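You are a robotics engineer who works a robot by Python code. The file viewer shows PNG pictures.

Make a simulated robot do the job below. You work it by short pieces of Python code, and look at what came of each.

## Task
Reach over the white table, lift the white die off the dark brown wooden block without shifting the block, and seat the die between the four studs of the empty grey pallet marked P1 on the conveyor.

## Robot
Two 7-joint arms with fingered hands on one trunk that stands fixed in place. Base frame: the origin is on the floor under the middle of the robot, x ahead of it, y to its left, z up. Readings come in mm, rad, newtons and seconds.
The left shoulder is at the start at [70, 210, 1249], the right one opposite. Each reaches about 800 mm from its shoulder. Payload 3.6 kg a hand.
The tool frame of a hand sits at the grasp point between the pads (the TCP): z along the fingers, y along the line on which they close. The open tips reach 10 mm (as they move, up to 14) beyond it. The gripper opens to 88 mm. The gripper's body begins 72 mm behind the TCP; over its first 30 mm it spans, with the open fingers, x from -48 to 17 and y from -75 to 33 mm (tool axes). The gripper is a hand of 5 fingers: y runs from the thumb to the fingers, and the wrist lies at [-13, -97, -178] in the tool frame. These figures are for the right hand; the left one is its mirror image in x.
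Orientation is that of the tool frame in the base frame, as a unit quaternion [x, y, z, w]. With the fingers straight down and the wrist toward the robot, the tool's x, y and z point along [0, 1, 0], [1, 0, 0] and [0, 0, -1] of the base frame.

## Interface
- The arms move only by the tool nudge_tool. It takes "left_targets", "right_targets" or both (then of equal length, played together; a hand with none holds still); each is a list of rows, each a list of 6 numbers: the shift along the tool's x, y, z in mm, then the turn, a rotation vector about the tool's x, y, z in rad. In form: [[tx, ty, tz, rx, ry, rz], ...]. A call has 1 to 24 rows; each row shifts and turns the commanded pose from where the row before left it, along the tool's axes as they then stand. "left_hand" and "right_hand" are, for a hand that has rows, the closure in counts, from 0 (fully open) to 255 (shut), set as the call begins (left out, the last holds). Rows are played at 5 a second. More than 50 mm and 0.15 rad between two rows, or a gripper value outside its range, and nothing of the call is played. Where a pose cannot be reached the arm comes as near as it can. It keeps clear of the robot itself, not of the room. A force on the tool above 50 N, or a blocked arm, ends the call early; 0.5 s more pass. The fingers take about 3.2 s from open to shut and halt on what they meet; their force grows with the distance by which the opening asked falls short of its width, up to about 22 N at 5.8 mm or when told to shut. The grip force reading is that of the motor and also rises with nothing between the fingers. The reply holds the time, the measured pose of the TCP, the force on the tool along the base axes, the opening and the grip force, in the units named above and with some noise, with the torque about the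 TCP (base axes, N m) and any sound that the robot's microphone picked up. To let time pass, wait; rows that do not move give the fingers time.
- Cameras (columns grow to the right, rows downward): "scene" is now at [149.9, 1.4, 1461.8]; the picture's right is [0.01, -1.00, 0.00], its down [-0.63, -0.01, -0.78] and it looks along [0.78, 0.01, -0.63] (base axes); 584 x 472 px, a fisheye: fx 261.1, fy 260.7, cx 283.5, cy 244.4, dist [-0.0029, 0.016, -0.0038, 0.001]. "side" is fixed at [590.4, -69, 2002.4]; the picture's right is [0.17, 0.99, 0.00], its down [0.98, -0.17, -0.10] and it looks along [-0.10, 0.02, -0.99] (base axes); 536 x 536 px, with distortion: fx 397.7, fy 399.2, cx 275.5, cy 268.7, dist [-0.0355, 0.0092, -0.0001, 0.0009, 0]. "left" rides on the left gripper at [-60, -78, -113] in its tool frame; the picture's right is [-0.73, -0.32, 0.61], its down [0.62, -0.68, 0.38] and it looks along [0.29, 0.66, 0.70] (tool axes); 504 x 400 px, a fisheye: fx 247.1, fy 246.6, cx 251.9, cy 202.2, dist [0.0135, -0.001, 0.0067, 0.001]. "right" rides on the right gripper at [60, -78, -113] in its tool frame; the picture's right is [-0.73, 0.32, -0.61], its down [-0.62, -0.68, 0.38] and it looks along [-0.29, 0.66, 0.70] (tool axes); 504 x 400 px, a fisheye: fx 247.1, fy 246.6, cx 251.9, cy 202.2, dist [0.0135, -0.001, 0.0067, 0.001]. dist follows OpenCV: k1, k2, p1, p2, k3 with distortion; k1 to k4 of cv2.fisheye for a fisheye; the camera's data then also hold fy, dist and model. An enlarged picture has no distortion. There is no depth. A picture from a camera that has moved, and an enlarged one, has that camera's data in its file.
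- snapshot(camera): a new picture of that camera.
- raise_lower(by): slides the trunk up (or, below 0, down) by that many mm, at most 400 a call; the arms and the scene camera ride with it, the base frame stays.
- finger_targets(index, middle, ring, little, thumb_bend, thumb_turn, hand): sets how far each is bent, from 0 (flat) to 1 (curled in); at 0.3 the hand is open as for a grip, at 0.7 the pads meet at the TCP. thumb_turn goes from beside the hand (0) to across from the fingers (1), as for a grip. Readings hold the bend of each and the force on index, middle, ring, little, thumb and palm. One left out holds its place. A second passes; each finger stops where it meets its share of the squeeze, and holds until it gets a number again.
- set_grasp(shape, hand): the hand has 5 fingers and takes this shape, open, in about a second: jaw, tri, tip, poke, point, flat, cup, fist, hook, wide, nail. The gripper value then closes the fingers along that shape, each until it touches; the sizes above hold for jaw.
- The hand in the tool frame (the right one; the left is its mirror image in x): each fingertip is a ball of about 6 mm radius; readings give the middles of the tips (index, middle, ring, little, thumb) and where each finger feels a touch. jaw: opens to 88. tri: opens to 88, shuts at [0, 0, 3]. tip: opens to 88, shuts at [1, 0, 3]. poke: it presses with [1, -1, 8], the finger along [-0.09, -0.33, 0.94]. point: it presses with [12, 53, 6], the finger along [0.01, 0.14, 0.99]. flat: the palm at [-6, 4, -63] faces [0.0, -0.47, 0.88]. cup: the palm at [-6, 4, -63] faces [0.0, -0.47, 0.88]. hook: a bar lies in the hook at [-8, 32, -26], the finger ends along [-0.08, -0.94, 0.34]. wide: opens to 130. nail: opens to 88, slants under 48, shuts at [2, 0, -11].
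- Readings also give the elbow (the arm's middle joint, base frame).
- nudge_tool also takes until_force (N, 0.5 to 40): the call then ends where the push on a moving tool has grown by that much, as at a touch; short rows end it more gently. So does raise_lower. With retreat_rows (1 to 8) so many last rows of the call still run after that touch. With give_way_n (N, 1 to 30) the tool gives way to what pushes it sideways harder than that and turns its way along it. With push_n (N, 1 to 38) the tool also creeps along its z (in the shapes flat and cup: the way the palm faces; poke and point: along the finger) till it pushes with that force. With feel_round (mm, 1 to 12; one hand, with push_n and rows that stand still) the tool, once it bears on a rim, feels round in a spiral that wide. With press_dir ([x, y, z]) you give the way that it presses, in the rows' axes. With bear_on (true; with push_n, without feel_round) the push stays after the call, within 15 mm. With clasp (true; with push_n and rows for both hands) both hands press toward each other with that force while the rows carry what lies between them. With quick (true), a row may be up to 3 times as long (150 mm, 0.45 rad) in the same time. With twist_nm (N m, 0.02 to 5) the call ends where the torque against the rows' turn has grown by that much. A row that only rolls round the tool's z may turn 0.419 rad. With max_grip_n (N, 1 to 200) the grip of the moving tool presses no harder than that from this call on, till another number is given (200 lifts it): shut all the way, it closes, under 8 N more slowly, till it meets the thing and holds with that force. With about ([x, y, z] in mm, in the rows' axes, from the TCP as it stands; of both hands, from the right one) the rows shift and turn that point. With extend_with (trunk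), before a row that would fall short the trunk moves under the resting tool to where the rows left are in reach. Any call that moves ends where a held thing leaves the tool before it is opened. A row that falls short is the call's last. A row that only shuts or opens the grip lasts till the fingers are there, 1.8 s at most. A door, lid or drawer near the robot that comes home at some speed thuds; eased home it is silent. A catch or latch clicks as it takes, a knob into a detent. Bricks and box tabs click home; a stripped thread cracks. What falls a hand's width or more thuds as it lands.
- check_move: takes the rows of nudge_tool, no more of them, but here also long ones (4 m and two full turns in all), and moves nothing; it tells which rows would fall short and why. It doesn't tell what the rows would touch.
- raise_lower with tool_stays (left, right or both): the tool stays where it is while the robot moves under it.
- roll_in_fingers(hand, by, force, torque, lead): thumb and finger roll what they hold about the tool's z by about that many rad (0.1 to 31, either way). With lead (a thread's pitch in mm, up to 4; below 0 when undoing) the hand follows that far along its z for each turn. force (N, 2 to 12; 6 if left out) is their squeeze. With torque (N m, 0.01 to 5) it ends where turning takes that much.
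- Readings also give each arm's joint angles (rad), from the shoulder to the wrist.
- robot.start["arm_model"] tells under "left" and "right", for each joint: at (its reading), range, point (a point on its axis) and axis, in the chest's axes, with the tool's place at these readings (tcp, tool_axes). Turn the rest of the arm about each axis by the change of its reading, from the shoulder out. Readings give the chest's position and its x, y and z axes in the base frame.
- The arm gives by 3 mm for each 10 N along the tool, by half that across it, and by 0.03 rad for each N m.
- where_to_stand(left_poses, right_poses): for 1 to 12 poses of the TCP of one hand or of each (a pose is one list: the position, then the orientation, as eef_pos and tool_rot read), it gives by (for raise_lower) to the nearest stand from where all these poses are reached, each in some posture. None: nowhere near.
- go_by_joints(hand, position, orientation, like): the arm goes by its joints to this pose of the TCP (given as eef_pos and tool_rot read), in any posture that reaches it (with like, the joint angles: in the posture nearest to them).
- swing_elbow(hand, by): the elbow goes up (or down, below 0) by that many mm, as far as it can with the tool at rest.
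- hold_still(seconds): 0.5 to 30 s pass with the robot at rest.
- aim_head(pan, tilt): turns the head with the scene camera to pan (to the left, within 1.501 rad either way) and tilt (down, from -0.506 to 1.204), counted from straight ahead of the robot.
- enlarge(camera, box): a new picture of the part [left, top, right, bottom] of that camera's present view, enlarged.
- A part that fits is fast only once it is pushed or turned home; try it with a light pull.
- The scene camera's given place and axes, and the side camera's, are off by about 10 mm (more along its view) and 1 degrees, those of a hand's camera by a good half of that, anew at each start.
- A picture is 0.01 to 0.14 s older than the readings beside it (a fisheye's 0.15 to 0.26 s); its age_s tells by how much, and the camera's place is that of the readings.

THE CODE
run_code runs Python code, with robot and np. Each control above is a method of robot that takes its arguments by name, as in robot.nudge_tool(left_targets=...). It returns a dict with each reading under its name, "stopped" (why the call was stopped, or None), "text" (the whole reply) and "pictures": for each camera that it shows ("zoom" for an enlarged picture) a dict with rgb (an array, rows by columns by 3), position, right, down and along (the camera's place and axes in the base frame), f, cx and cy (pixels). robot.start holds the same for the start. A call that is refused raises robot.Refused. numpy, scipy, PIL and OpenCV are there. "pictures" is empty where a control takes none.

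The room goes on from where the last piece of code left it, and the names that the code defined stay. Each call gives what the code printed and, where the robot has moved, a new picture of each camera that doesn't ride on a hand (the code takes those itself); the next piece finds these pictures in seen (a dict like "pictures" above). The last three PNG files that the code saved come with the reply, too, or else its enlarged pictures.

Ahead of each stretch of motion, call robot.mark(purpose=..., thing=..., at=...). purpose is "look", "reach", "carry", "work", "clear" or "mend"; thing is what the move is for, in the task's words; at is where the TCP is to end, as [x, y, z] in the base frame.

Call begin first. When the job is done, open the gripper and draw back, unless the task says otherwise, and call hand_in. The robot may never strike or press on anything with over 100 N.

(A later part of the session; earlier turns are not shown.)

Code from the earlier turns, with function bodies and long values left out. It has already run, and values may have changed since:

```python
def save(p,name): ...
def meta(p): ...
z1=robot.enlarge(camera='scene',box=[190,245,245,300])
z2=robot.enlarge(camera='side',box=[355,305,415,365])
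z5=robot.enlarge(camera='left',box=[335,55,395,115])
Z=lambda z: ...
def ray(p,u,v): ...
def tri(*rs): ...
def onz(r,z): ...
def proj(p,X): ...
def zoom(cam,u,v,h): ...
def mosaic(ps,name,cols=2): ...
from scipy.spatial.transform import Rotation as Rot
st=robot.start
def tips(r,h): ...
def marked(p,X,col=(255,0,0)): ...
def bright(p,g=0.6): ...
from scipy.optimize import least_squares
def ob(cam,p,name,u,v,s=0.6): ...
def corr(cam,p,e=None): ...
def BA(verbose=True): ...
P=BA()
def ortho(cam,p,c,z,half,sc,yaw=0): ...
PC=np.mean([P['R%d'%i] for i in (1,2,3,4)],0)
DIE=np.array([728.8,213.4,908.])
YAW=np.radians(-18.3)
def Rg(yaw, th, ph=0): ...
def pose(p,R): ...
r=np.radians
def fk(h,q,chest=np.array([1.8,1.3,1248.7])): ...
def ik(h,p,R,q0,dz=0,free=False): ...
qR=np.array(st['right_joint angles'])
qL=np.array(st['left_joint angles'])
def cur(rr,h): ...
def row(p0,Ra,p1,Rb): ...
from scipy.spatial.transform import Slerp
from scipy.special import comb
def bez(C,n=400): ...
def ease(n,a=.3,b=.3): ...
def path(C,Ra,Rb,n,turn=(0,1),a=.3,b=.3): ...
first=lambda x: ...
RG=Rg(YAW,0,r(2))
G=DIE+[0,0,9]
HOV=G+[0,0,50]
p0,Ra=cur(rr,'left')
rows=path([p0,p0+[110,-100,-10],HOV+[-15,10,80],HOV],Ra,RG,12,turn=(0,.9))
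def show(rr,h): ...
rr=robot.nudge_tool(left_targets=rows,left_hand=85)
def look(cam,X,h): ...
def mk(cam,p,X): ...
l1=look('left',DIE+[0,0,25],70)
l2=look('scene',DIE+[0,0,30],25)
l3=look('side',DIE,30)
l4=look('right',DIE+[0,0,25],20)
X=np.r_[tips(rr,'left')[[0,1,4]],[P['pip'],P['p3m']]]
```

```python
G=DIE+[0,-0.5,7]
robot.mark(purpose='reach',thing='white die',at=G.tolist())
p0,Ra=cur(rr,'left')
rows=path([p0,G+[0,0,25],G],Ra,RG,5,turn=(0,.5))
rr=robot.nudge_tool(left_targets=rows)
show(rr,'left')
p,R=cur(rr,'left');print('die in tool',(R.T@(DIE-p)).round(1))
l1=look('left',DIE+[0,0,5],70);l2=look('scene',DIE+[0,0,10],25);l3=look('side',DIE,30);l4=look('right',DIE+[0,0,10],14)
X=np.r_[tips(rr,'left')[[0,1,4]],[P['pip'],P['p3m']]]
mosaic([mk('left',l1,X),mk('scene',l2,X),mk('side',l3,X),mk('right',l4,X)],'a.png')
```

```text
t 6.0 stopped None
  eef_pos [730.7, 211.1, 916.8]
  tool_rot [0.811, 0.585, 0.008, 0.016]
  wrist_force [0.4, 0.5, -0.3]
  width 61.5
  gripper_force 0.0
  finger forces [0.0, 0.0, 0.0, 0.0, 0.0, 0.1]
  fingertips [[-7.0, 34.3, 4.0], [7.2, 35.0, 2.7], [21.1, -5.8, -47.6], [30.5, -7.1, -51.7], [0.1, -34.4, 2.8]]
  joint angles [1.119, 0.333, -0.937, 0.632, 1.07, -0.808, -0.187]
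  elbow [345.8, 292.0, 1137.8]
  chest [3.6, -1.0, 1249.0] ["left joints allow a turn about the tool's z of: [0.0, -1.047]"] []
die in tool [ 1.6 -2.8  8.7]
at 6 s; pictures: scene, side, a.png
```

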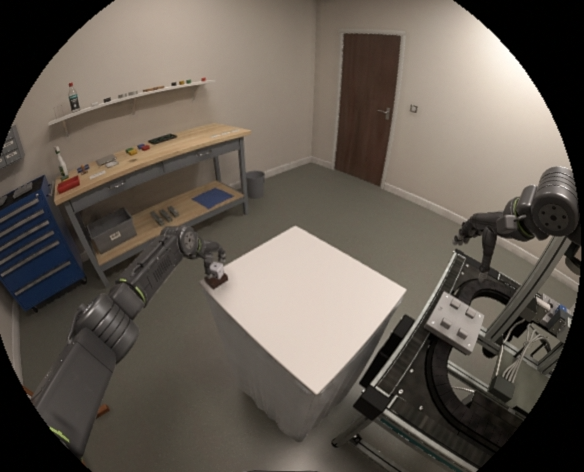

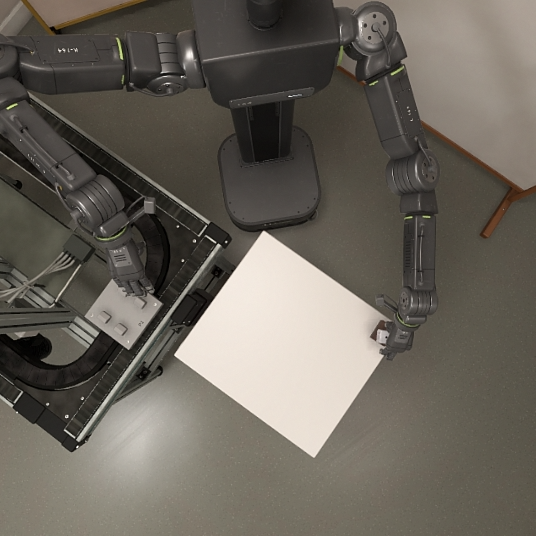

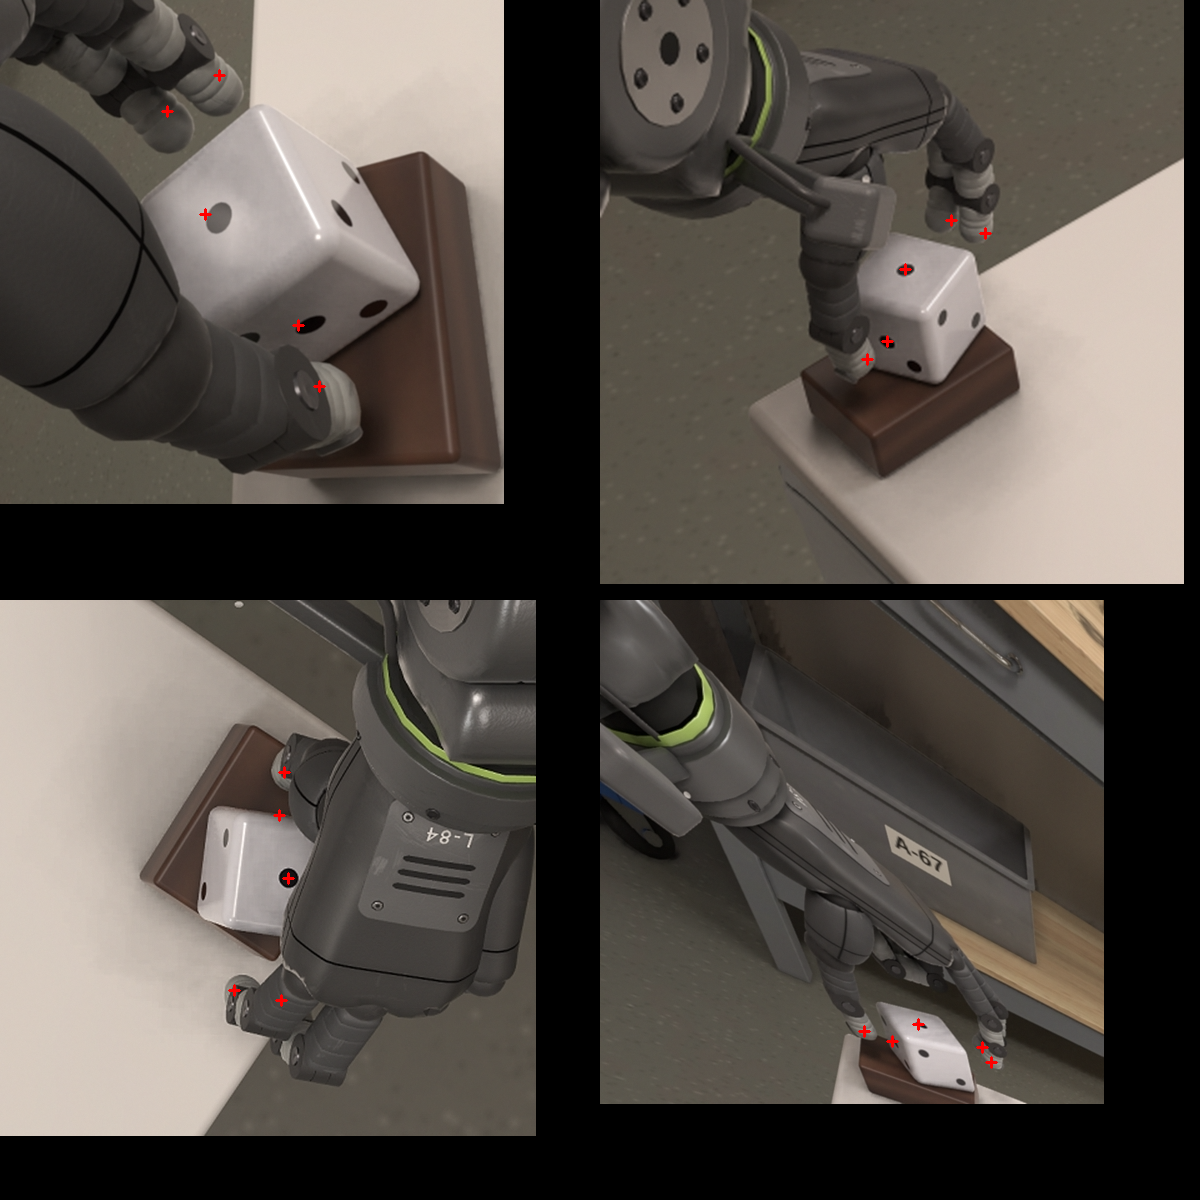

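```python
rr=robot.nudge_tool(left_targets=[[0,-2.7,1,0,0,0],[0]*6,[0]*6],left_hand=255,max_grip_n=8)
show(rr,'left')
l1=look('left',DIE+[0,0,5],70);l2=Z(robot.enlarge(camera='scene',box=[190,245,245,300]));l3=Z(robot.enlarge(camera='side',box=[355,305,415,365]));l4=look('right',DIE+[0,0,10],14)
X=np.r_[tips(rr,'left')[[0,1,4]],[P['pip'],P['p3m'],P['p2a'],P['p2b']]]
mosaic([mk('left',l1,X),mk('scene',l2,X),mk('side',l3,X),mk('right',l4,X)],'a.png')
```

```text
t 7.2 stopped None
  eef_pos [727.7, 214.1, 915.0]
  tool_rot [0.811, 0.585, 0.009, 0.015]
  wrist_force [-0.5, 0.0, 0.0]
  width 38.7
  gripper_force 0.1
  finger forces [0.0, 0.2, 0.0, 0.0, 0.0, 0.0]
  fingertips [[-7.1, 20.7, 3.5], [6.8, 21.3, 3.3], [21.1, -5.8, -47.6], [30.5, -7.1, -51.7], [0.2, -29.6, 2.9]]
  joint angles [1.108, 0.347, -0.939, 0.656, 1.065, -0.81, -0.173]
  elbow [343.7, 291.7, 1130.9]
  chest [3.5, -0.9, 1249.0] ["left joints allow a turn about the tool's z of: [0.175, -1.047]"] []
at 7 s; pictures: scene, side, a.png
```

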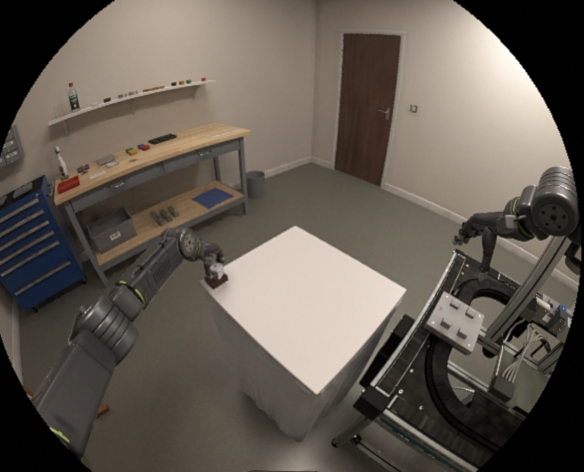

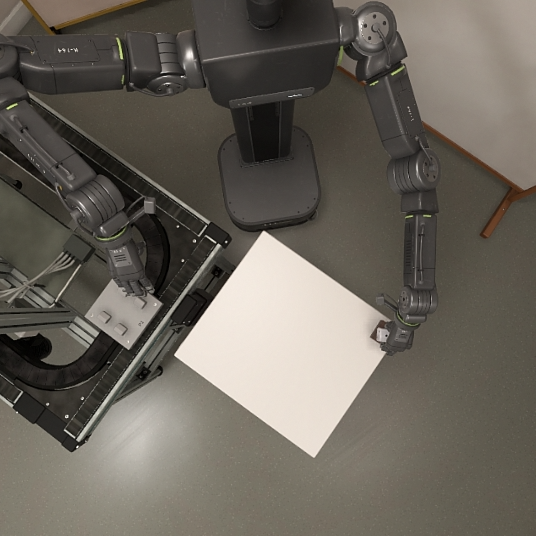

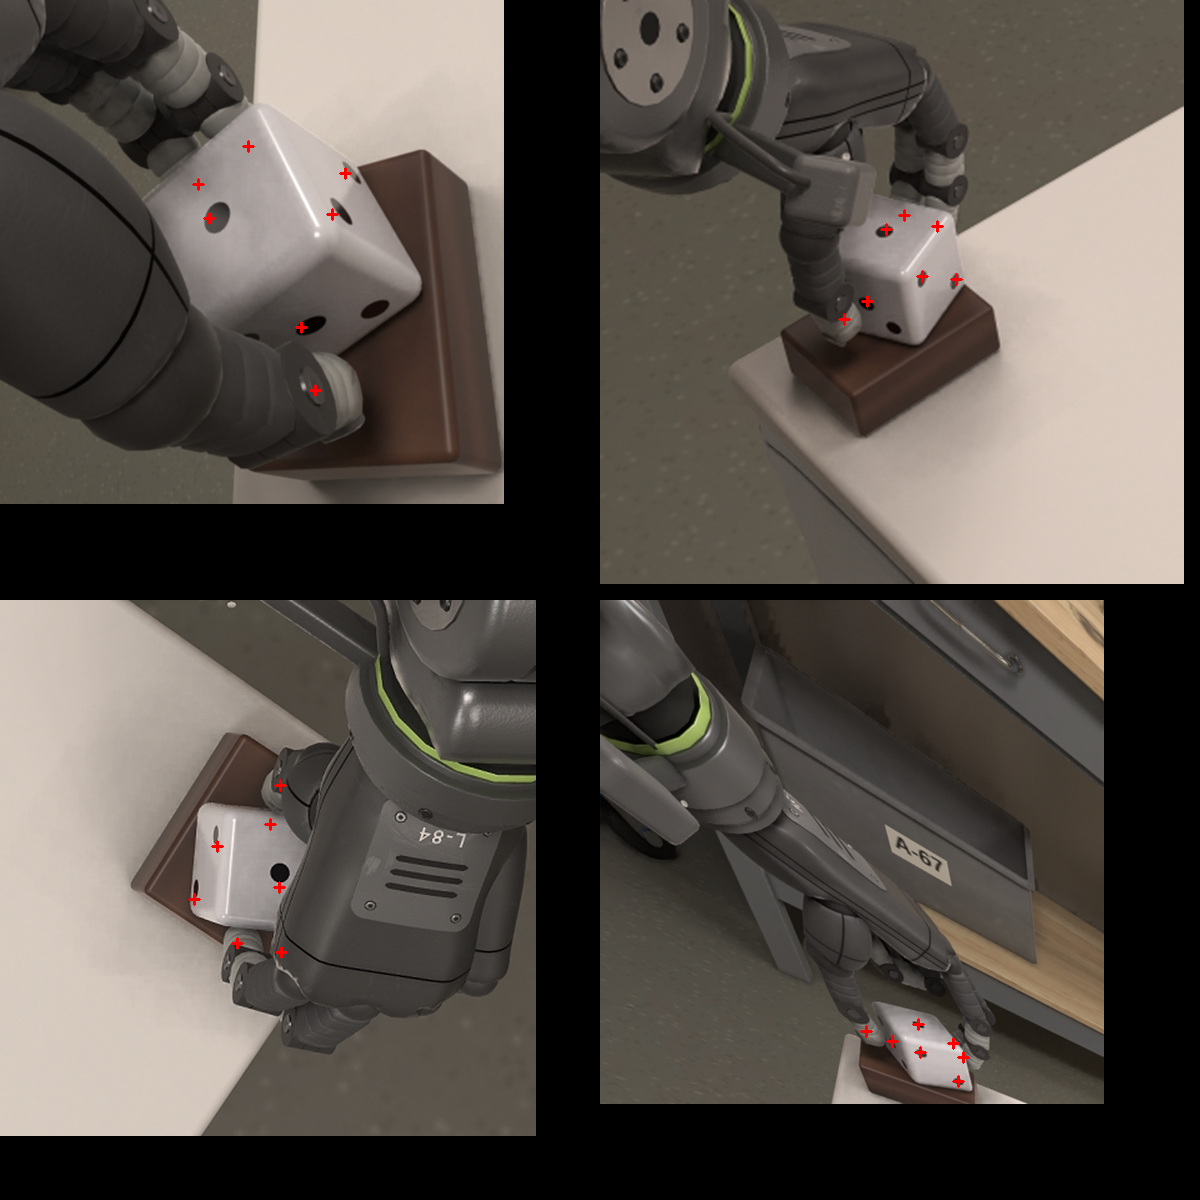

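```python
rr=robot.hold_still(seconds=0.5)
show(rr,'left')
l1=look('left',DIE+[0,0,5],70);l2=Z(robot.enlarge(camera='scene',box=[190,245,245,300]));l3=Z(robot.enlarge(camera='side',box=[355,305,415,365]));l4=look('right',DIE+[0,0,10],14)
X=np.r_[tips(rr,'left')[[0,1,4]],[P['pip'],P['p3m'],P['p2a'],P['p2b']]]
mosaic([mk('left',l1,X),mk('scene',l2,X),mk('side',l3,X),mk('right',l4,X)],'a.png')
```

```text
t 7.9 stopped None
  eef_pos [727.8, 214.1, 914.7]
  tool_rot [0.811, 0.585, 0.009, 0.015]
  wrist_force [0.1, -0.4, 0.9]
  width 29.6
  gripper_force 7.9
  finger forces [3.5, 2.5, 0.0, 0.1, 6.1, 0.1]
  fingertips [[-6.8, 16.5, 3.5], [6.3, 15.6, 4.0], [21.3, -6.4, -47.8], [31.5, -6.2, -54.0], [-0.2, -27.9, 1.2]]
  joint angles [1.108, 0.347, -0.939, 0.656, 1.065, -0.81, -0.173]
  elbow [344.8, 292.4, 1131.6]
  chest [3.6, -0.9, 1248.9] [] [('left_touch', [[-7.0, 13.1, 3.2], [7.4, 11.9, 3.2], None, None, [0.6, -23.8, 3.3]])]
at 8 s; pictures: scene, side, a.png
```

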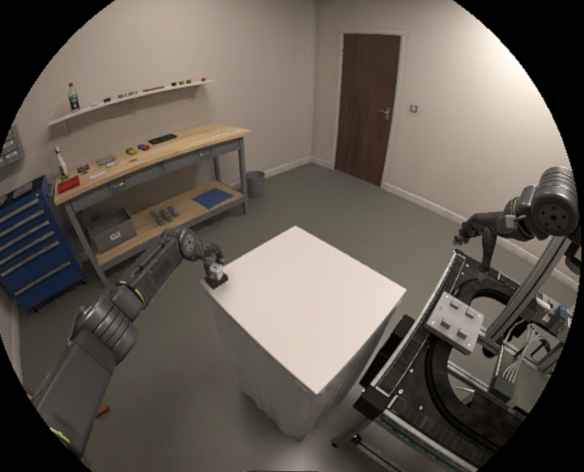

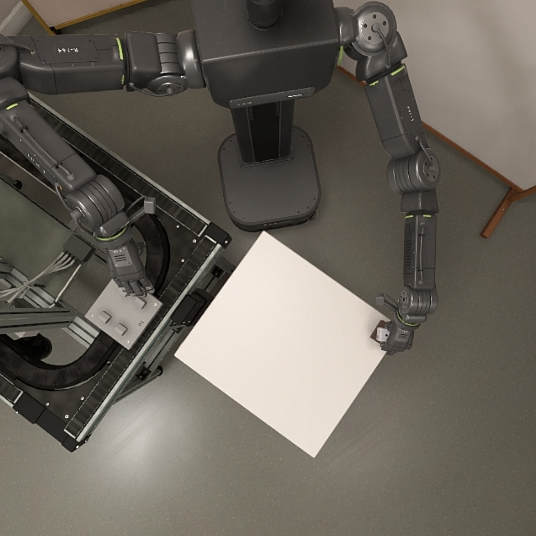

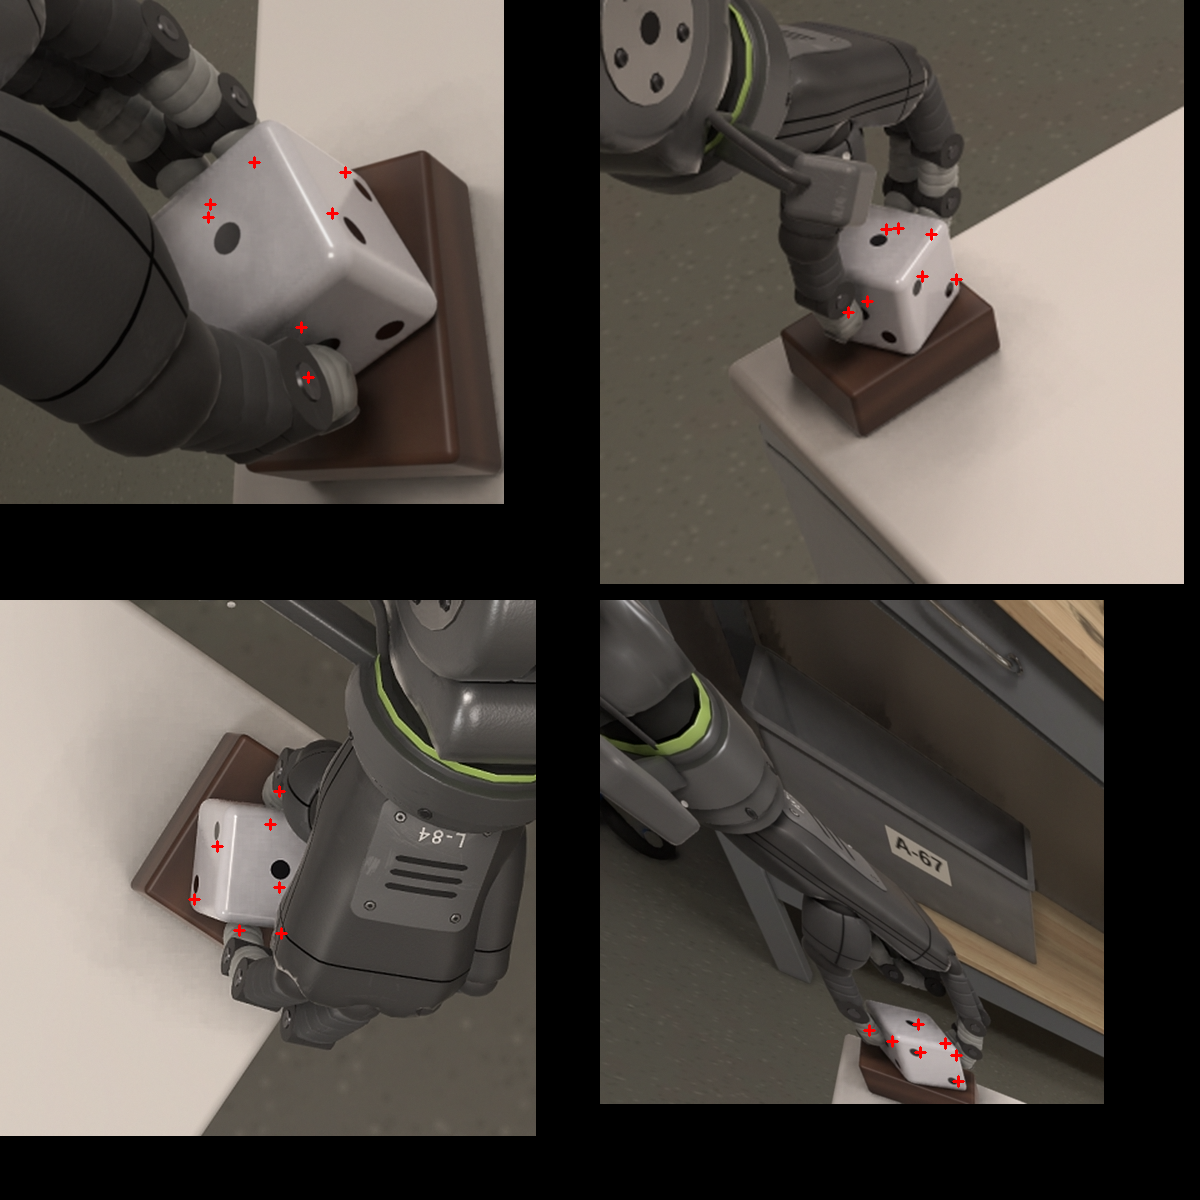

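```python
TZ=866.5
print('block top/bottom',tri(ray(corr('scene',Z(z1)),257,394),ray(corr('side',Z(z2)),245,138),ray(corr('left',Z(z5)),285,361)),tri(ray(corr('scene',Z(z1)),265,433),ray(corr('left',Z(z5)),298,413)))
pL,RL=cur(rr,'left');qLn=np.array(rr['left_joint angles'])
for Sxy,y in (([590,-20],0),([590,-20],-8),([600,-40],-8),([610,-30],0)):
    S=np.array(Sxy+[TZ+25.]);RS=Rg(r(y),0,r(2))
    rows=path([pL,pL+[0,0,130],S+[25,45,150],S+[0,0,90],S+[0,0,12]],RL,RS,14,turn=(.12,.85))
    print(first(robot.check_move(left_targets=rows+[row(S+[0,0,12],RS,S-[0,0,6],RS)])),ik('left',S,RS,qLn)[0].round(2))
    H=S+[0,0,90];RR=Rg(r(y),0)
    q1,e=ik('right',H,RR,np.array([.8,.6,-.9,1.4,.8,-1.1,.5]));q1=q1[:7];print(' right',q1.round(2),e,fk('right',q1)[2][3].round())
    print('  ',[fk('right',qR+(q1-qR)*s)[0].round().tolist() for s in np.linspace(0,1,6)])
print(bez([pL,pL+[0,0,130],S+[25,45,150],S+[0,0,90],S+[0,0,12]],15).round())
```

```text
block top/bottom (array([685.3, 221. , 888.7]), [0.2, 0.6, 0.4]) (array([684.7, 221.4, 868.6]), [0.5, 0.5])
every row is in reach [ 0.81  0.11 -1.03  1.34  0.17 -1.31  0.99  0.  ]
 right [ 1.17  0.34 -1.31  1.55  0.6  -1.4   1.16] 0.001142189707254448 [ 348. -286. 1140.]
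   [[467.0, -323.0, 1190.0], [474.0, -407.0, 1131.0], [496.0, -393.0, 1038.0], [536.0, -294.0, 968.0], [572.0, -154.0, 952.0], [590.0, -20.0, 981.0]]
every row is in reach [ 0.8   0.14 -1.02  1.36  0.24 -1.24  0.85  0.  ]
 right [ 1.32  0.33 -1.52  1.53  0.7  -1.4   1.41] 0.0016287147679325384 [ 361. -280. 1177.]
   [[467.0, -323.0, 1190.0], [472.0, -405.0, 1126.0], [495.0, -380.0, 1030.0], [535.0, -269.0, 964.0], [567.0, -132.0, 951.0], [590.0, -20.0, 981.0]]
every row is in reach [ 1.19  0.16 -1.61  1.25  0.59 -1.05  1.24  0.  ]
 right [ 1.27  0.36 -1.44  1.52  0.66 -1.4   1.33] 0.001452291386782909 [ 354. -292. 1164.]
   [[467.0, -323.0, 1190.0], [473.0, -408.0, 1130.0], [496.0, -392.0, 1036.0], [537.0, -291.0, 968.0], [574.0, -158.0, 951.0], [600.0, -40.0, 981.0]]
every row is in reach [ 0.87  0.05 -1.06  1.2   0.2  -1.25  0.98  0.  ]
 right [ 1.1   0.31 -1.17  1.47  0.54 -1.4   1.03] 0.0007911422067766412 [ 342. -277. 1122.]
   [[467.0, -323.0, 1190.0], [478.0, -413.0, 1136.0], [503.0, -409.0, 1042.0], [547.0, -317.0, 968.0], [588.0, -176.0, 948.0], [610.0, -30.0, 981.0]]
[[ 7.280e+02  2.140e+02  9.150e+02]
 [ 7.250e+02  2.090e+02  9.480e+02]
 [ 7.180e+02  1.940e+02  9.740e+02]
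 [ 7.080e+02  1.720e+02  9.920e+02]
 [ 6.960e+02  1.460e+02  1.005e+03]
 [ 6.830e+02  1.190e+02  1.012e+03]
 [ 6.690e+02  9.000e+01  1.014e+03]
 [ 6.560e+02  6.300e+01  1.011e+03]
 [ 6.440e+02  3.800e+01  1.004e+03]
 [ 6.340e+02  1.700e+01  9.930e+02]
 [ 6.250e+02 -1.000e+00  9.800e+02]
 [ 6.180e+02 -1.400e+01  9.640e+02]
 [ 6.130e+02 -2.300e+01  9.450e+02]
 [ 6.110e+02 -2.800e+01  9.250e+02]
 [ 6.100e+02 -3.000e+01  9.040e+02]]
at 8 s; pictures: scene, side
```

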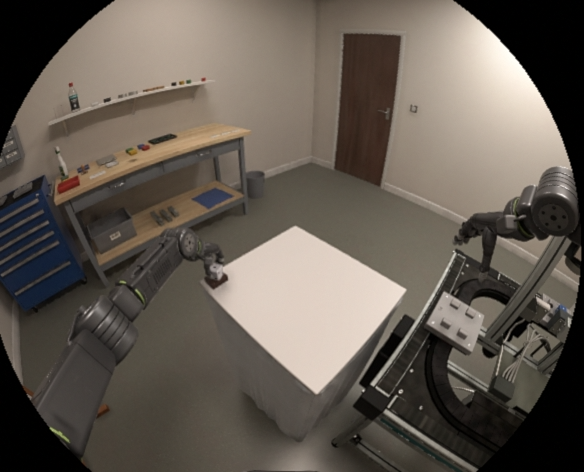

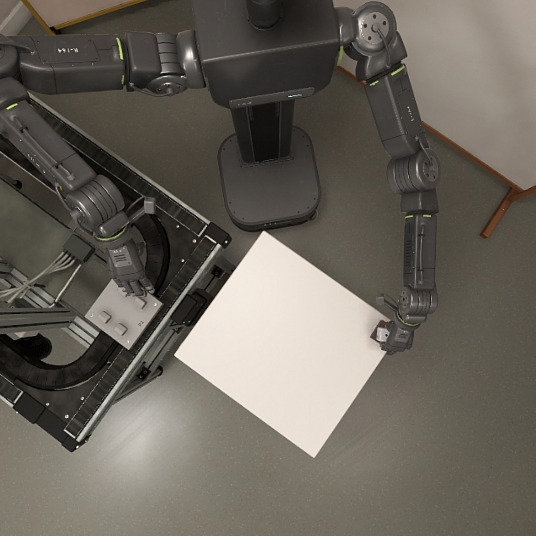

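```python
np.set_printoptions(suppress=True,linewidth=160)
def ik3(h,p,R,q0,j3):
    def f(x):
        a,b,_=fk(h,x);return np.r_[a-p,300*Rot.from_matrix(R.T@b).as_rotvec(),300*(x[2]-j3)]
    s=least_squares(f,q0);return s.x,np.linalg.norm(s.fun)
for Sxy,y in (([640,-50],0),([640,-50],10),([630,-40],45),([630,-40],35)):
  for dz in (0,70):
    print(Sxy,y,dz)
    for j3 in (-.8,-1.2,-1.6):
        q,e=ik3('right',np.array(Sxy+[893+dz]),Rg(r(y),0),np.array([1.1,.3,j3,1.3,.6,-1.2,.8]),j3);print('   ',q.round(2),round(e,1),fk('right',q)[2][3].round())
print('pallet')
for dz in (0,80):
  for j3 in (-.4,-.8,-1.2,-1.6):
    q,e=ik3('right',PC+[0,0,28+dz],Rg(r(-45),0),np.array([1.1,.9,j3,1.3,.6,-1.2,.8]),j3);print('   ',q.round(2),round(e,1),fk('right',q)[2][3].round())
for Sxy,y in (([640,-50],0),([640,-50],10),([630,-40],-45),([630,-40],-55)):
    S=np.array(Sxy+[893.]);RS=Rg(r(y),0,r(2))
    rows=path([pL,pL+[0,0,110],S+[25,45,120],S+[0,0,70],S+[0,0,12]],RL,RS,14,turn=(.12,.85))
    print(Sxy,y,first(robot.check_move(left_targets=rows+[row(S+[0,0,12],RS,S-[0,0,6],RS)])),ik('left',S,RS,qLn)[0].round(2))
pR,RR0=cur(rr,'right')
for y in (0,45):
  for via in ([600,-330,1150],[640,-300,1000],[520,-420,1000],[680,-330,1188]):
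    H=np.array([635,-45,950.]);RR=Rg(r(y),0)
    print(y,via,first(robot.check_move(right_targets=path([pR,via,H+[0,-30,90],H],RR0,RR,16)+[[0,0,57,0,0,0]]))[:150])
```

```text
[640, -50] 0 0
    [ 0.8   0.14 -0.8   1.2   0.22 -1.22  0.71] 0.0 [ 304. -230. 1050.]
    [ 1.    0.26 -1.2   1.2   0.47 -1.13  0.96] 0.0 [ 331. -263. 1094.]
    [ 1.23  0.3  -1.6   1.2   0.7  -1.01  1.18] 0.0 [ 353. -272. 1147.]
[640, -50] 0 70
    [ 0.89  0.17 -0.8   1.33  0.3  -1.39  0.71] 0.0 [ 321. -241. 1073.]
    [ 1.12  0.31 -1.2   1.33  0.58 -1.27  0.97] 0.0 [ 344. -277. 1127.]
    [ 1.36  0.35 -1.6   1.33  0.81 -1.11  1.17] 0.0 [ 361. -287. 1187.]
[640, -50] 10 0
    [ 0.8   0.17 -0.8   1.21  0.34 -1.14  0.52] 0.0 [ 304. -242. 1051.]
    [ 1.    0.3  -1.2   1.21  0.57 -1.04  0.77] 0.0 [ 330. -274. 1096.]
    [ 1.23  0.34 -1.6   1.21  0.77 -0.89  0.98] 0.0 [ 351. -283. 1148.]
[640, -50] 10 70
    [ 0.9   0.21 -0.8   1.33  0.42 -1.31  0.54] 0.0 [ 320. -253. 1075.]
    [ 1.12  0.35 -1.2   1.33  0.67 -1.17  0.78] 0.0 [ 342. -288. 1129.]
    [ 1.36  0.39 -1.6   1.33  0.88 -1.    0.98] 0.0 [ 358. -298. 1188.]
[630, -40] 45 0
    [ 0.86  0.22 -0.8   1.11  0.86 -1.04 -0.26] 0.0 [ 313. -256. 1066.]
    [ 1.04  0.33 -1.2   1.11  1.12 -0.85 -0.12] 0.0 [ 333. -284. 1107.]
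    [ 1.24  0.37 -1.6   1.11  1.37 -0.66 -0.02] 0.0 [ 351. -292. 1153.]
[630, -40] 45 70
    [ 0.94  0.27 -0.8   1.24  0.89 -1.18 -0.16] 0.0 [ 326. -270. 1089.]
    [ 1.15  0.39 -1.2   1.24  1.15 -0.98 -0.02] 0.0 [ 342. -301. 1138.]
    [ 1.37  0.43 -1.6   1.24  1.4  -0.76  0.06] 0.0 [ 355. -309. 1191.]
[630, -40] 35 0
    [ 0.82  0.22 -0.8   1.18  0.69 -1.05 -0.01] 0.0 [ 307. -256. 1058.]
    [ 1.02  0.34 -1.2   1.18  0.92 -0.88  0.19] 0.0 [ 329. -286. 1102.]
    [ 1.24  0.38 -1.6   1.18  1.12 -0.69  0.35] 0.0 [ 349. -295. 1151.]
[630, -40] 35 70
    [ 0.92  0.26 -0.8   1.3   0.74 -1.2   0.07] 0.0 [ 322. -268. 1082.]
    [ 1.13  0.39 -1.2   1.3   0.98 -1.01  0.25] 0.0 [ 340. -301. 1134.]
    [ 1.37  0.43 -1.6   1.3   1.19 -0.8   0.39] 0.0 [ 355. -311. 1190.]
pallet
    [ 0.41  1.   -0.4   1.52  0.5  -1.26  1.03] 0.0 [ 165. -461. 1099.]
    [ 0.63  1.15 -0.8   1.52  0.64 -1.15  1.21] 0.0 [ 171. -481. 1145.]
    [ 0.92  1.22 -1.2   1.52  0.72 -1.07  1.32] 0.0 [ 180. -488. 1178.]
    [ 1.22  1.24 -1.6   1.52  0.78 -1.    1.41] 0.0 [ 189. -490. 1204.]
    [ 0.54  1.09 -0.4   1.62  0.62 -1.42  1.01] 0.0 [ 171. -476. 1132.]
    [ 0.78  1.23 -0.8   1.62  0.75 -1.3   1.15] 0.0 [ 170. -492. 1178.]
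    [ 1.09  1.29 -1.2   1.62  0.83 -1.22  1.23] 0.0 [ 172. -497. 1207.]
    [ 1.41  1.31 -1.6   1.62  0.89 -1.15  1.3 ] 0.0 [ 176. -498. 1231.]
[640, -50] 0 every row is in reach [ 0.98 -0.06 -1.11  0.94  0.26 -1.14  0.98  0.  ]
[640, -50] 10 every row is in reach [ 1.01 -0.11 -1.15  0.86  0.23 -1.21  1.17  0.  ]
[630, -40] -45 every row is in reach [ 1.    0.11 -1.1   0.98  0.93 -0.86 -0.06  0.  ]
[630, -40] -55 every row is in reach [ 1.02  0.09 -1.07  0.88  1.12 -0.88 -0.39  0.  ]
0 [600, -330, 1150] right hand would fall short: row 10, 11, 12, 13, 14, 15, 16, 17 (row 10: joint 1, 2 at its end (1 is at the shoulder); short by 9.0 mm and 0.0 rad; an
0 [640, -300, 1000] right hand would fall short: row 10, 11, 12, 13, 14, 15, 16, 17 (row 10: joint 1, 2 at its end (1 is at the shoulder); short by 10.0 mm and 0.0 rad; a
0 [520, -420, 1000] right hand would fall short: row 11, 12, 13, 14, 15, 16, 17 (row 11: joint 1, 2 at its end (1 is at the shoulder); short by 25.0 mm and 0.0 rad; anoth
0 [680, -330, 1188] right hand would fall short: row 10, 11, 12, 13, 14, 15, 16, 17 (row 10: joint 1, 2 at its end (1 is at the shoulder); short by 19.0 mm and 0.0 rad; a
45 [600, -330, 1150] right hand would fall short: row 11, 12, 13, 14, 15, 16, 17 (row 11: joint 1, 2 at its end (1 is at the shoulder); short by 25.0 mm and 0.035 rad; ano
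45 [640, -300, 1000] right hand would fall short: row 11, 12, 13, 14, 15, 16, 17 (row 11: joint 1, 2 at its end (1 is at the shoulder); short by 31.0 mm and 0.052 rad; ano
45 [520, -420, 1000] right hand would fall short: row 11, 12, 13, 14, 15, 16, 17 (row 11: joint 1, 2 at its end (1 is at the shoulder); short by 9.0 mm and 0.017 rad; anot
45 [680, -330, 1188] right hand would fall short: row 11, 12, 13, 14, 15, 16, 17 (row 11: joint 1, 2 at its end (1 is at the shoulder); short by 38.0 mm and 0.07 rad; anot
at 8 s; pictures: scene, side
```

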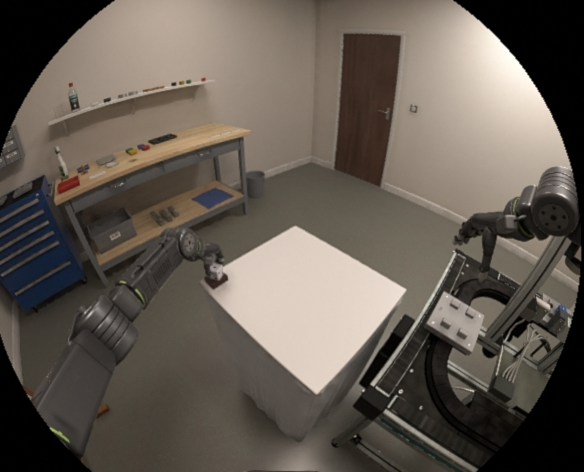

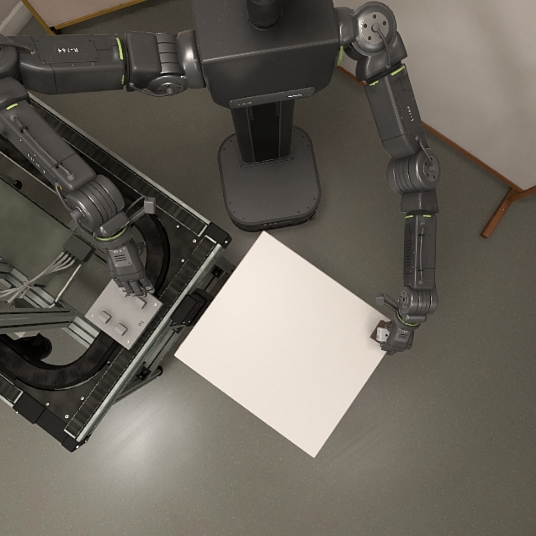

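```python
S=np.array([642,-30,892.]);RS=Rg(0,0,r(2))
robot.mark(purpose='carry',thing='white die',at=S.tolist())
rows=path([pL,pL+[0,0,60],pL+[0,0,110],S+[15,35,120],S+[0,0,70],S+[0,0,8]],RL,RS,13,turn=(.12,.85))
print(np.round(rows,2)[:4]);print(first(robot.check_move(left_targets=rows)))
rr=robot.nudge_tool(left_targets=rows)
show(rr,'left')
p,R=cur(rr,'left');D=p+R@[0,-5.6,7]
l1=look('left',D,70);l2=look('scene',D,25);l3=Z(robot.enlarge(camera='side',box=[355,305,415,365]));l4=look('right',D,25)
mosaic([l1,l2,l3,l4],'a.png')
```

```text
[[ -0.05   0.25  -7.05  -0.     0.    -0.  ]
 [ -1.61   0.68 -19.75   0.     0.     0.  ]
 [-12.26   0.83 -26.37  -0.     0.    -0.02]
 [-28.53  -0.08 -18.55  -0.     0.    -0.04]]
every row is in reach
t 10.5 stopped stopped in row 10 (left hand): the held thing left the tool; the commanded pose is now the measured one
  eef_pos [649.5, -9.0, 956.7]
  tool_rot [0.711, 0.703, 0.012, 0.013]
  wrist_force [0.0, -0.5, -0.4]
  width 6.5
  gripper_force 0.0
  finger forces [0.0, 0.0, 0.0, 0.0, 0.1, 0.0]
  fingertips [[-8.5, 6.9, 2.4], [6.8, 6.1, 3.3], [21.0, -6.4, -47.6], [29.9, -7.6, -51.8], [-0.1, -12.4, 1.6]]
  joint angles [1.127, 0.147, -1.229, 1.183, 0.497, -1.236, 1.011]
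  elbow [352.4, 227.0, 1124.0]
  chest [3.6, -1.7, 1250.1] ["left joints allow a turn about the tool's z of: [1.396, -0.873]", 'heard: thud', 'stopped in row 10 (left hand): the held thing left the tool; the commanded pose is now the measured one'] []
at 11 s; pictures: scene, side, a.png
```

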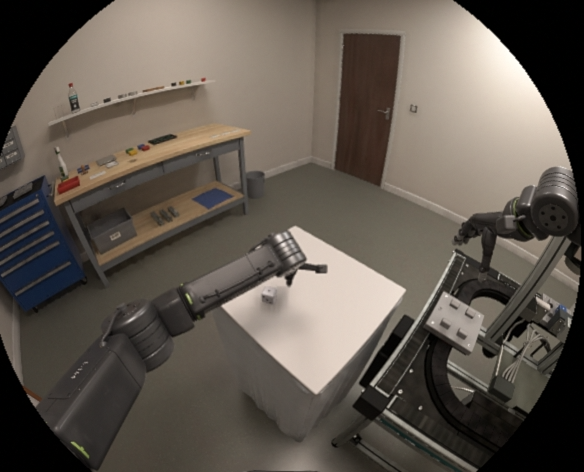

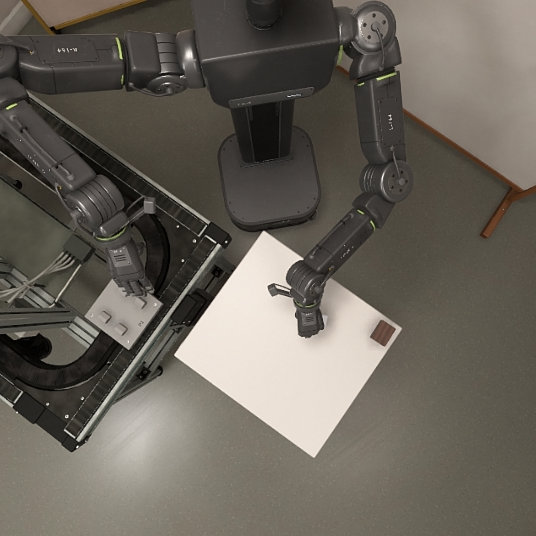

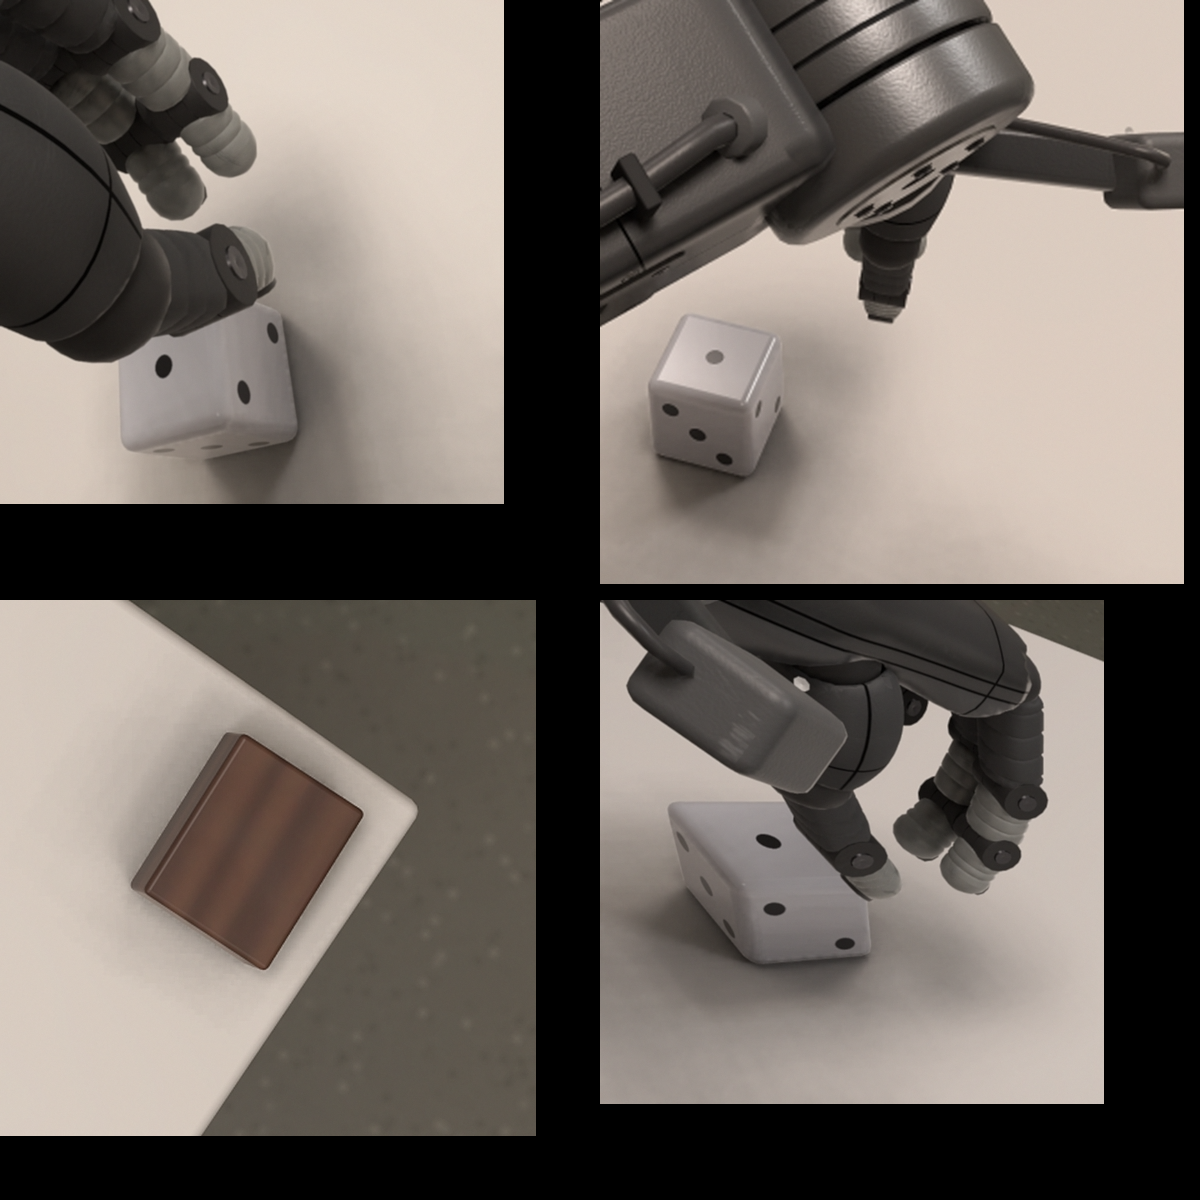

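```python
D=onz(ray(corr('scene',l2),114,357),903);print(D)
m1=look('left',D-[0,0,18],40);m2=look('scene',D-[0,0,18],14);m3=look('side',D-[0,0,18],20);m4=look('right',D-[0,0,18],14)
mosaic([bright(m,.8) for m in (m1,m2,m3,m4)],'a.png')
```

```text
[656.3388126   49.38070856 903.        ]
at 11 s; pictures: a.png
```

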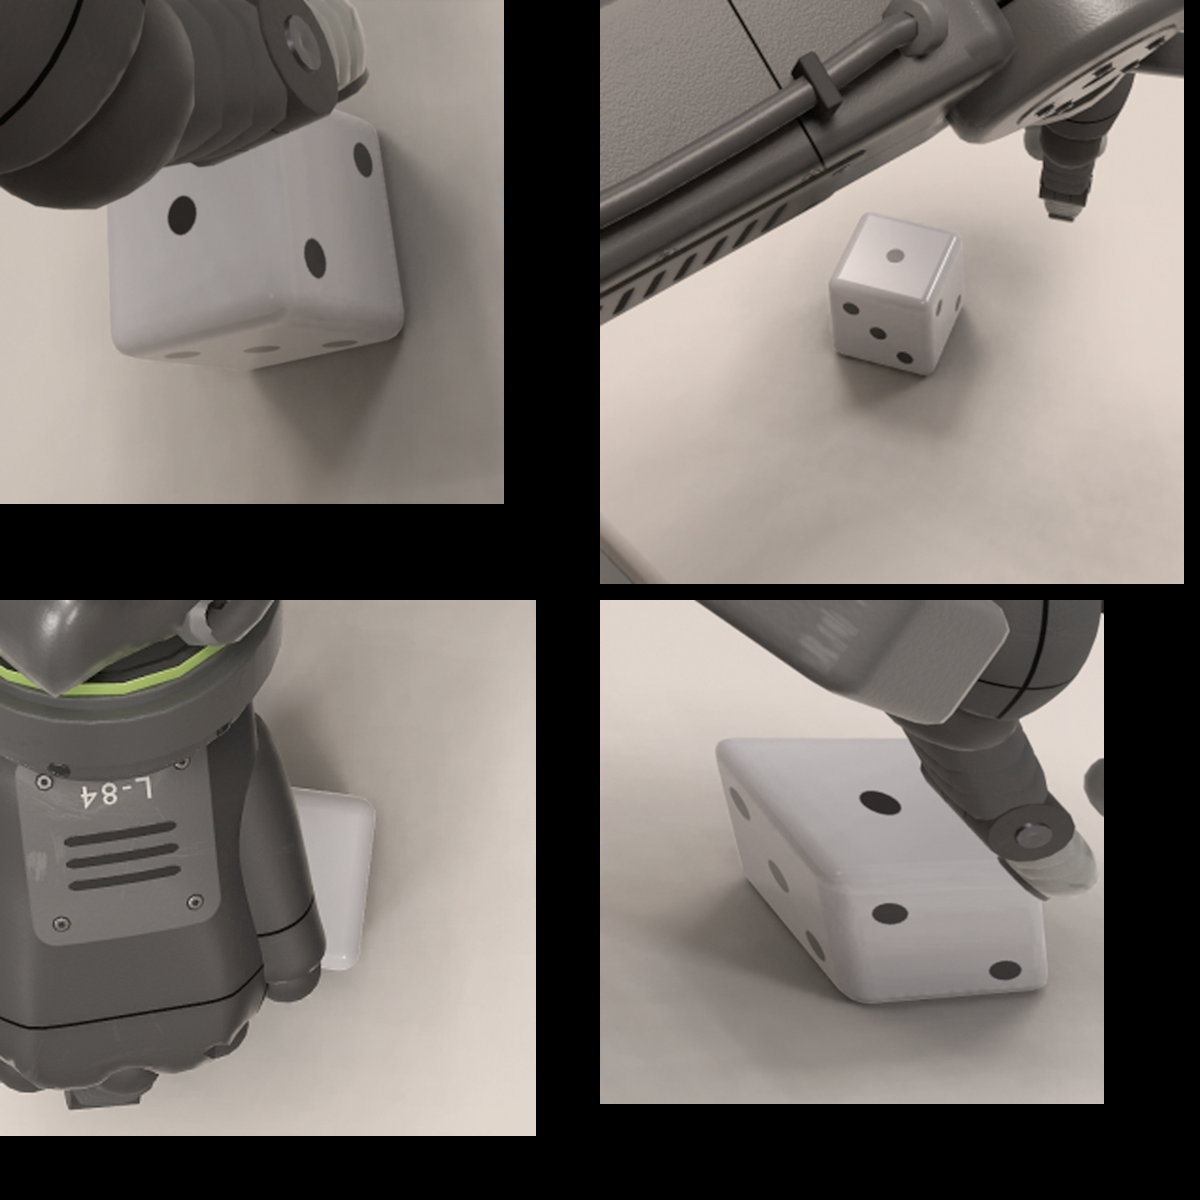

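```python
def T3(*a): return tri(*[ray(corr(c,p),u,v) for c,p,u,v in a])
A={}
for n,a,b,c in (('pip',(182,215),(295,255),(280,203)),('p2a',(315,258),(339,306),(290,313)),('p2b',(363,159),(358,302),(405,370)),('p3a',(181,355),(251,308),(139,203)),('p3m',(261,349),(278,332),(178,276)),('p3b',(339,344),(305,357),(215,345))):
    A[n],e=T3(('left',m1,*a),('scene',m2,*b),('right',m4,*c));print(n,A[n],e)
az=lambda v:np.degrees(np.arctan2(v[1],v[0]))
print(az(A['p2b']-A['p2a']),az(A['p3a']-A['p3b'])-90,az(A['pip']-A['p3m']),az(onz(ray(corr('side',m3),359,350),901)-onz(ray(corr('side',m3),375,215),901)))
D=A['pip']-[0,0,18]
for y,th,ph in ((-17,0,0),(-17,10,0),(-17,20,0)):
  R=Rg(r(y),r(th),r(ph))
  print(y,th,ph,robot.where_to_stand(right_poses=[pose(D+[0,0,3],R),pose(D+[0,0,80],R)])['text'])
  for dz in (3,80):
    for j3 in (-1.2,-1.6):
        q,e=ik3('right',D+[0,0,dz],R,np.array([1.1,.1,j3,1.,.6,-1.2,1.2]),j3);print('   ',dz,q.round(2),round(e,1),fk('right',q)[2][3].round())
```

```text
pip [657.1  49.3 902.7] [0.3, 0.2, 0.4]
p2a [643.1  34.4 894.1] [0.3, 0.1, 0.5]
p2b [660.3  29.2 875.8] [0.2, 0.2, 0.4]
p3a [642.3  63.1 893.9] [0.2, 0.3, 0.5]
p3m [639.7  54.5 884.9] [0.2, 0.1, 0.4]
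p3b [637.   45.8 876. ] [0.2, 0.3, 0.5]
-16.82140989004089 -17.03288449388046 -16.63880567042631 -17.112921145110228
-17 0 0 by: -200.0
    3 [ 1.11 -0.24 -1.2   0.54  0.32 -1.13  1.23] 0.0 [ 335. -110. 1128.]
    3 [ 1.22 -0.22 -1.6   0.54  0.7  -1.07  1.34] 0.0 [ 345. -114. 1148.]
    80 [ 1.2  -0.14 -1.2   0.81  0.42 -1.35  1.22] 0.0 [ 353. -141. 1150.]
    80 [ 1.37 -0.11 -1.6   0.81  0.79 -1.25  1.38] 0.0 [ 365. -147. 1188.]
-17 10 0 by: -200.0
    3 [ 1.04 -0.08 -1.2   0.81  0.35 -1.09  1.34] 0.0 [ 338. -158. 1105.]
    3 [ 1.21 -0.05 -1.6   0.81  0.67 -1.    1.52] 0.0 [ 355. -165. 1141.]
    80 [ 1.15 -0.01 -1.2   1.    0.45 -1.28  1.34] 0.0 [ 354. -180. 1134.]
    80 [ 1.36  0.03 -1.6   1.    0.78 -1.15  1.53] 0.0 [ 370. -189. 1183.]
-17 20 0 by: -200.0
    3 [ 0.99  0.03 -1.2   0.96  0.37 -0.98  1.45] 0.0 [ 333. -192. 1091.]
    3 [ 1.19  0.06 -1.6   0.96  0.62 -0.88  1.67] 0.0 [ 355. -200. 1133.]
    80 [ 1.11  0.1  -1.2   1.14  0.47 -1.16  1.45] 0.0 [ 350. -212. 1121.]
    80 [ 1.33  0.13 -1.6   1.14  0.74 -1.02  1.67] 0.0 [ 369. -222. 1177.]
at 11 s; pictures: scene, side
```

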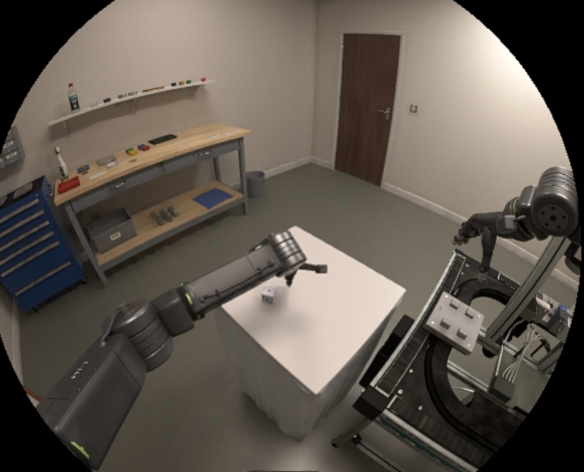

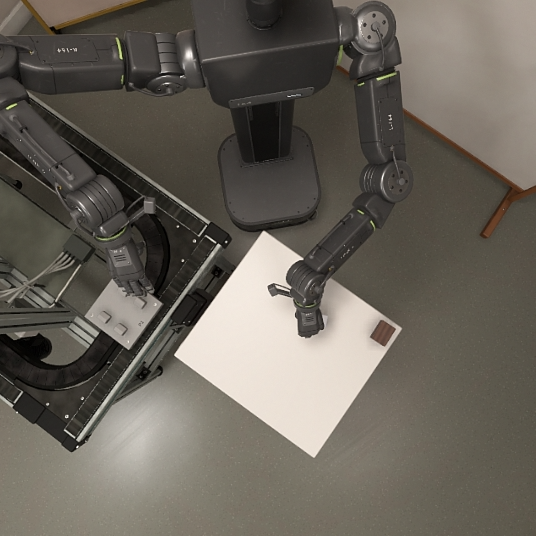

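```python
pL,RL=cur(rr,'left');E=np.array([540,330,1060.])
rows=path([pL,pL+[-5,10,70],E+[40,-150,0],E],RL,Rg(0,0),11)
print(first(robot.check_move(left_targets=rows)))
robot.mark(purpose='clear',thing='white die',at=E.tolist())
rr=robot.nudge_tool(left_targets=rows,left_hand=0)
show(rr,'left')
RR=Rg(r(-17),r(10));G2=D+[0,0,3.5];H2=G2+[0,0,95]
q1,e=ik3('right',H2,RR,np.array([1.3,.05,-1.5,1.,.7,-1.2,1.5]),-1.5);print(q1.round(2),e)
for s in np.linspace(0,1,11):
    a,b,c=fk('right',qR+(q1-qR)*s);print(a.round(),b[:,2].round(2),'elbow',c[3].round(),'wrist',c[5].round())
m3=look('side',D,20);print(onz(ray(corr('side',m3),*proj(corr('side',m3),A['pip'])[0]),903))
m5=zoom('side',200,305,40);m6=zoom('scene',392,345,40)
mosaic([mk('side',m3,[A['pip']]),bright(m5),bright(m6)],'a.png',3)
```

```text
every row is in reach
t 14.0 stopped None
  eef_pos [541.0, 333.0, 1058.5]
  tool_rot [0.707, 0.708, 0.001, 0.001]
  wrist_force [0.5, 0.3, 0.6]
  width 81.2
  gripper_force 0.1
  finger forces [0.0, 0.0, 0.0, 0.1, 0.0, 0.0]
  fingertips [[-6.6, 47.7, 3.3], [7.5, 49.8, 2.7], [21.0, -6.4, -47.6], [29.9, -7.6, -51.8], [-0.3, -50.0, 1.3]]
  joint angles [1.428, 1.265, -1.45, 1.901, 1.103, -1.059, 0.747]
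  elbow [187.4, 495.1, 1242.3]
  chest [2.1, 0.4, 1254.6] ["left joints allow a turn about the tool's z of: [1.571, -0.524]"] []
[ 1.34  0.04 -1.5   1.03  0.73 -1.21  1.48] 5.145103202145241e-13
[ 467. -323. 1190.] [ 0. -0. -1.] elbow [ 116. -480. 1388.] wrist [ 370. -336. 1367.]
[ 480. -388. 1170.] [ 0.06  0.16 -0.99] elbow [  97. -505. 1332.] wrist [ 372. -406. 1341.]
[ 491. -427. 1126.] [ 0.1   0.31 -0.95] elbow [  96. -516. 1270.] wrist [ 380. -453. 1294.]
[ 509. -431. 1067.] [ 0.11  0.44 -0.89] elbow [ 112. -512. 1211.] wrist [ 400. -469. 1234.]
[ 533. -400. 1008.] [ 0.08  0.54 -0.84] elbow [ 143. -495. 1159.] wrist [ 433. -453. 1176.]
[ 563. -339.  959.] [ 0.03  0.6  -0.8 ] elbow [ 187. -465. 1122.] wrist [ 473. -405. 1129.]
[ 591. -259.  928.] [-0.04  0.61 -0.79] elbow [ 236. -423. 1102.] wrist [ 514. -332. 1101.]
[ 614. -172.  917.] [-0.11  0.57 -0.81] elbow [ 285. -372. 1100.] wrist [ 547. -242. 1095.]
[631. -88. 923.] [-0.13  0.48 -0.87] elbow [ 326. -315. 1115.] wrist [ 565. -146. 1105.]
[644. -13. 945.] [-0.09  0.33 -0.94] elbow [ 356. -254. 1144.] wrist [ 566.  -51. 1128.]
[657.  49. 983.] [ 0.05  0.17 -0.98] elbow [ 370. -192. 1181.] wrist [ 552.   36. 1156.]
[657.07233979  49.25204585 903.        ]
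at 14 s; pictures: scene, side, a.png
```

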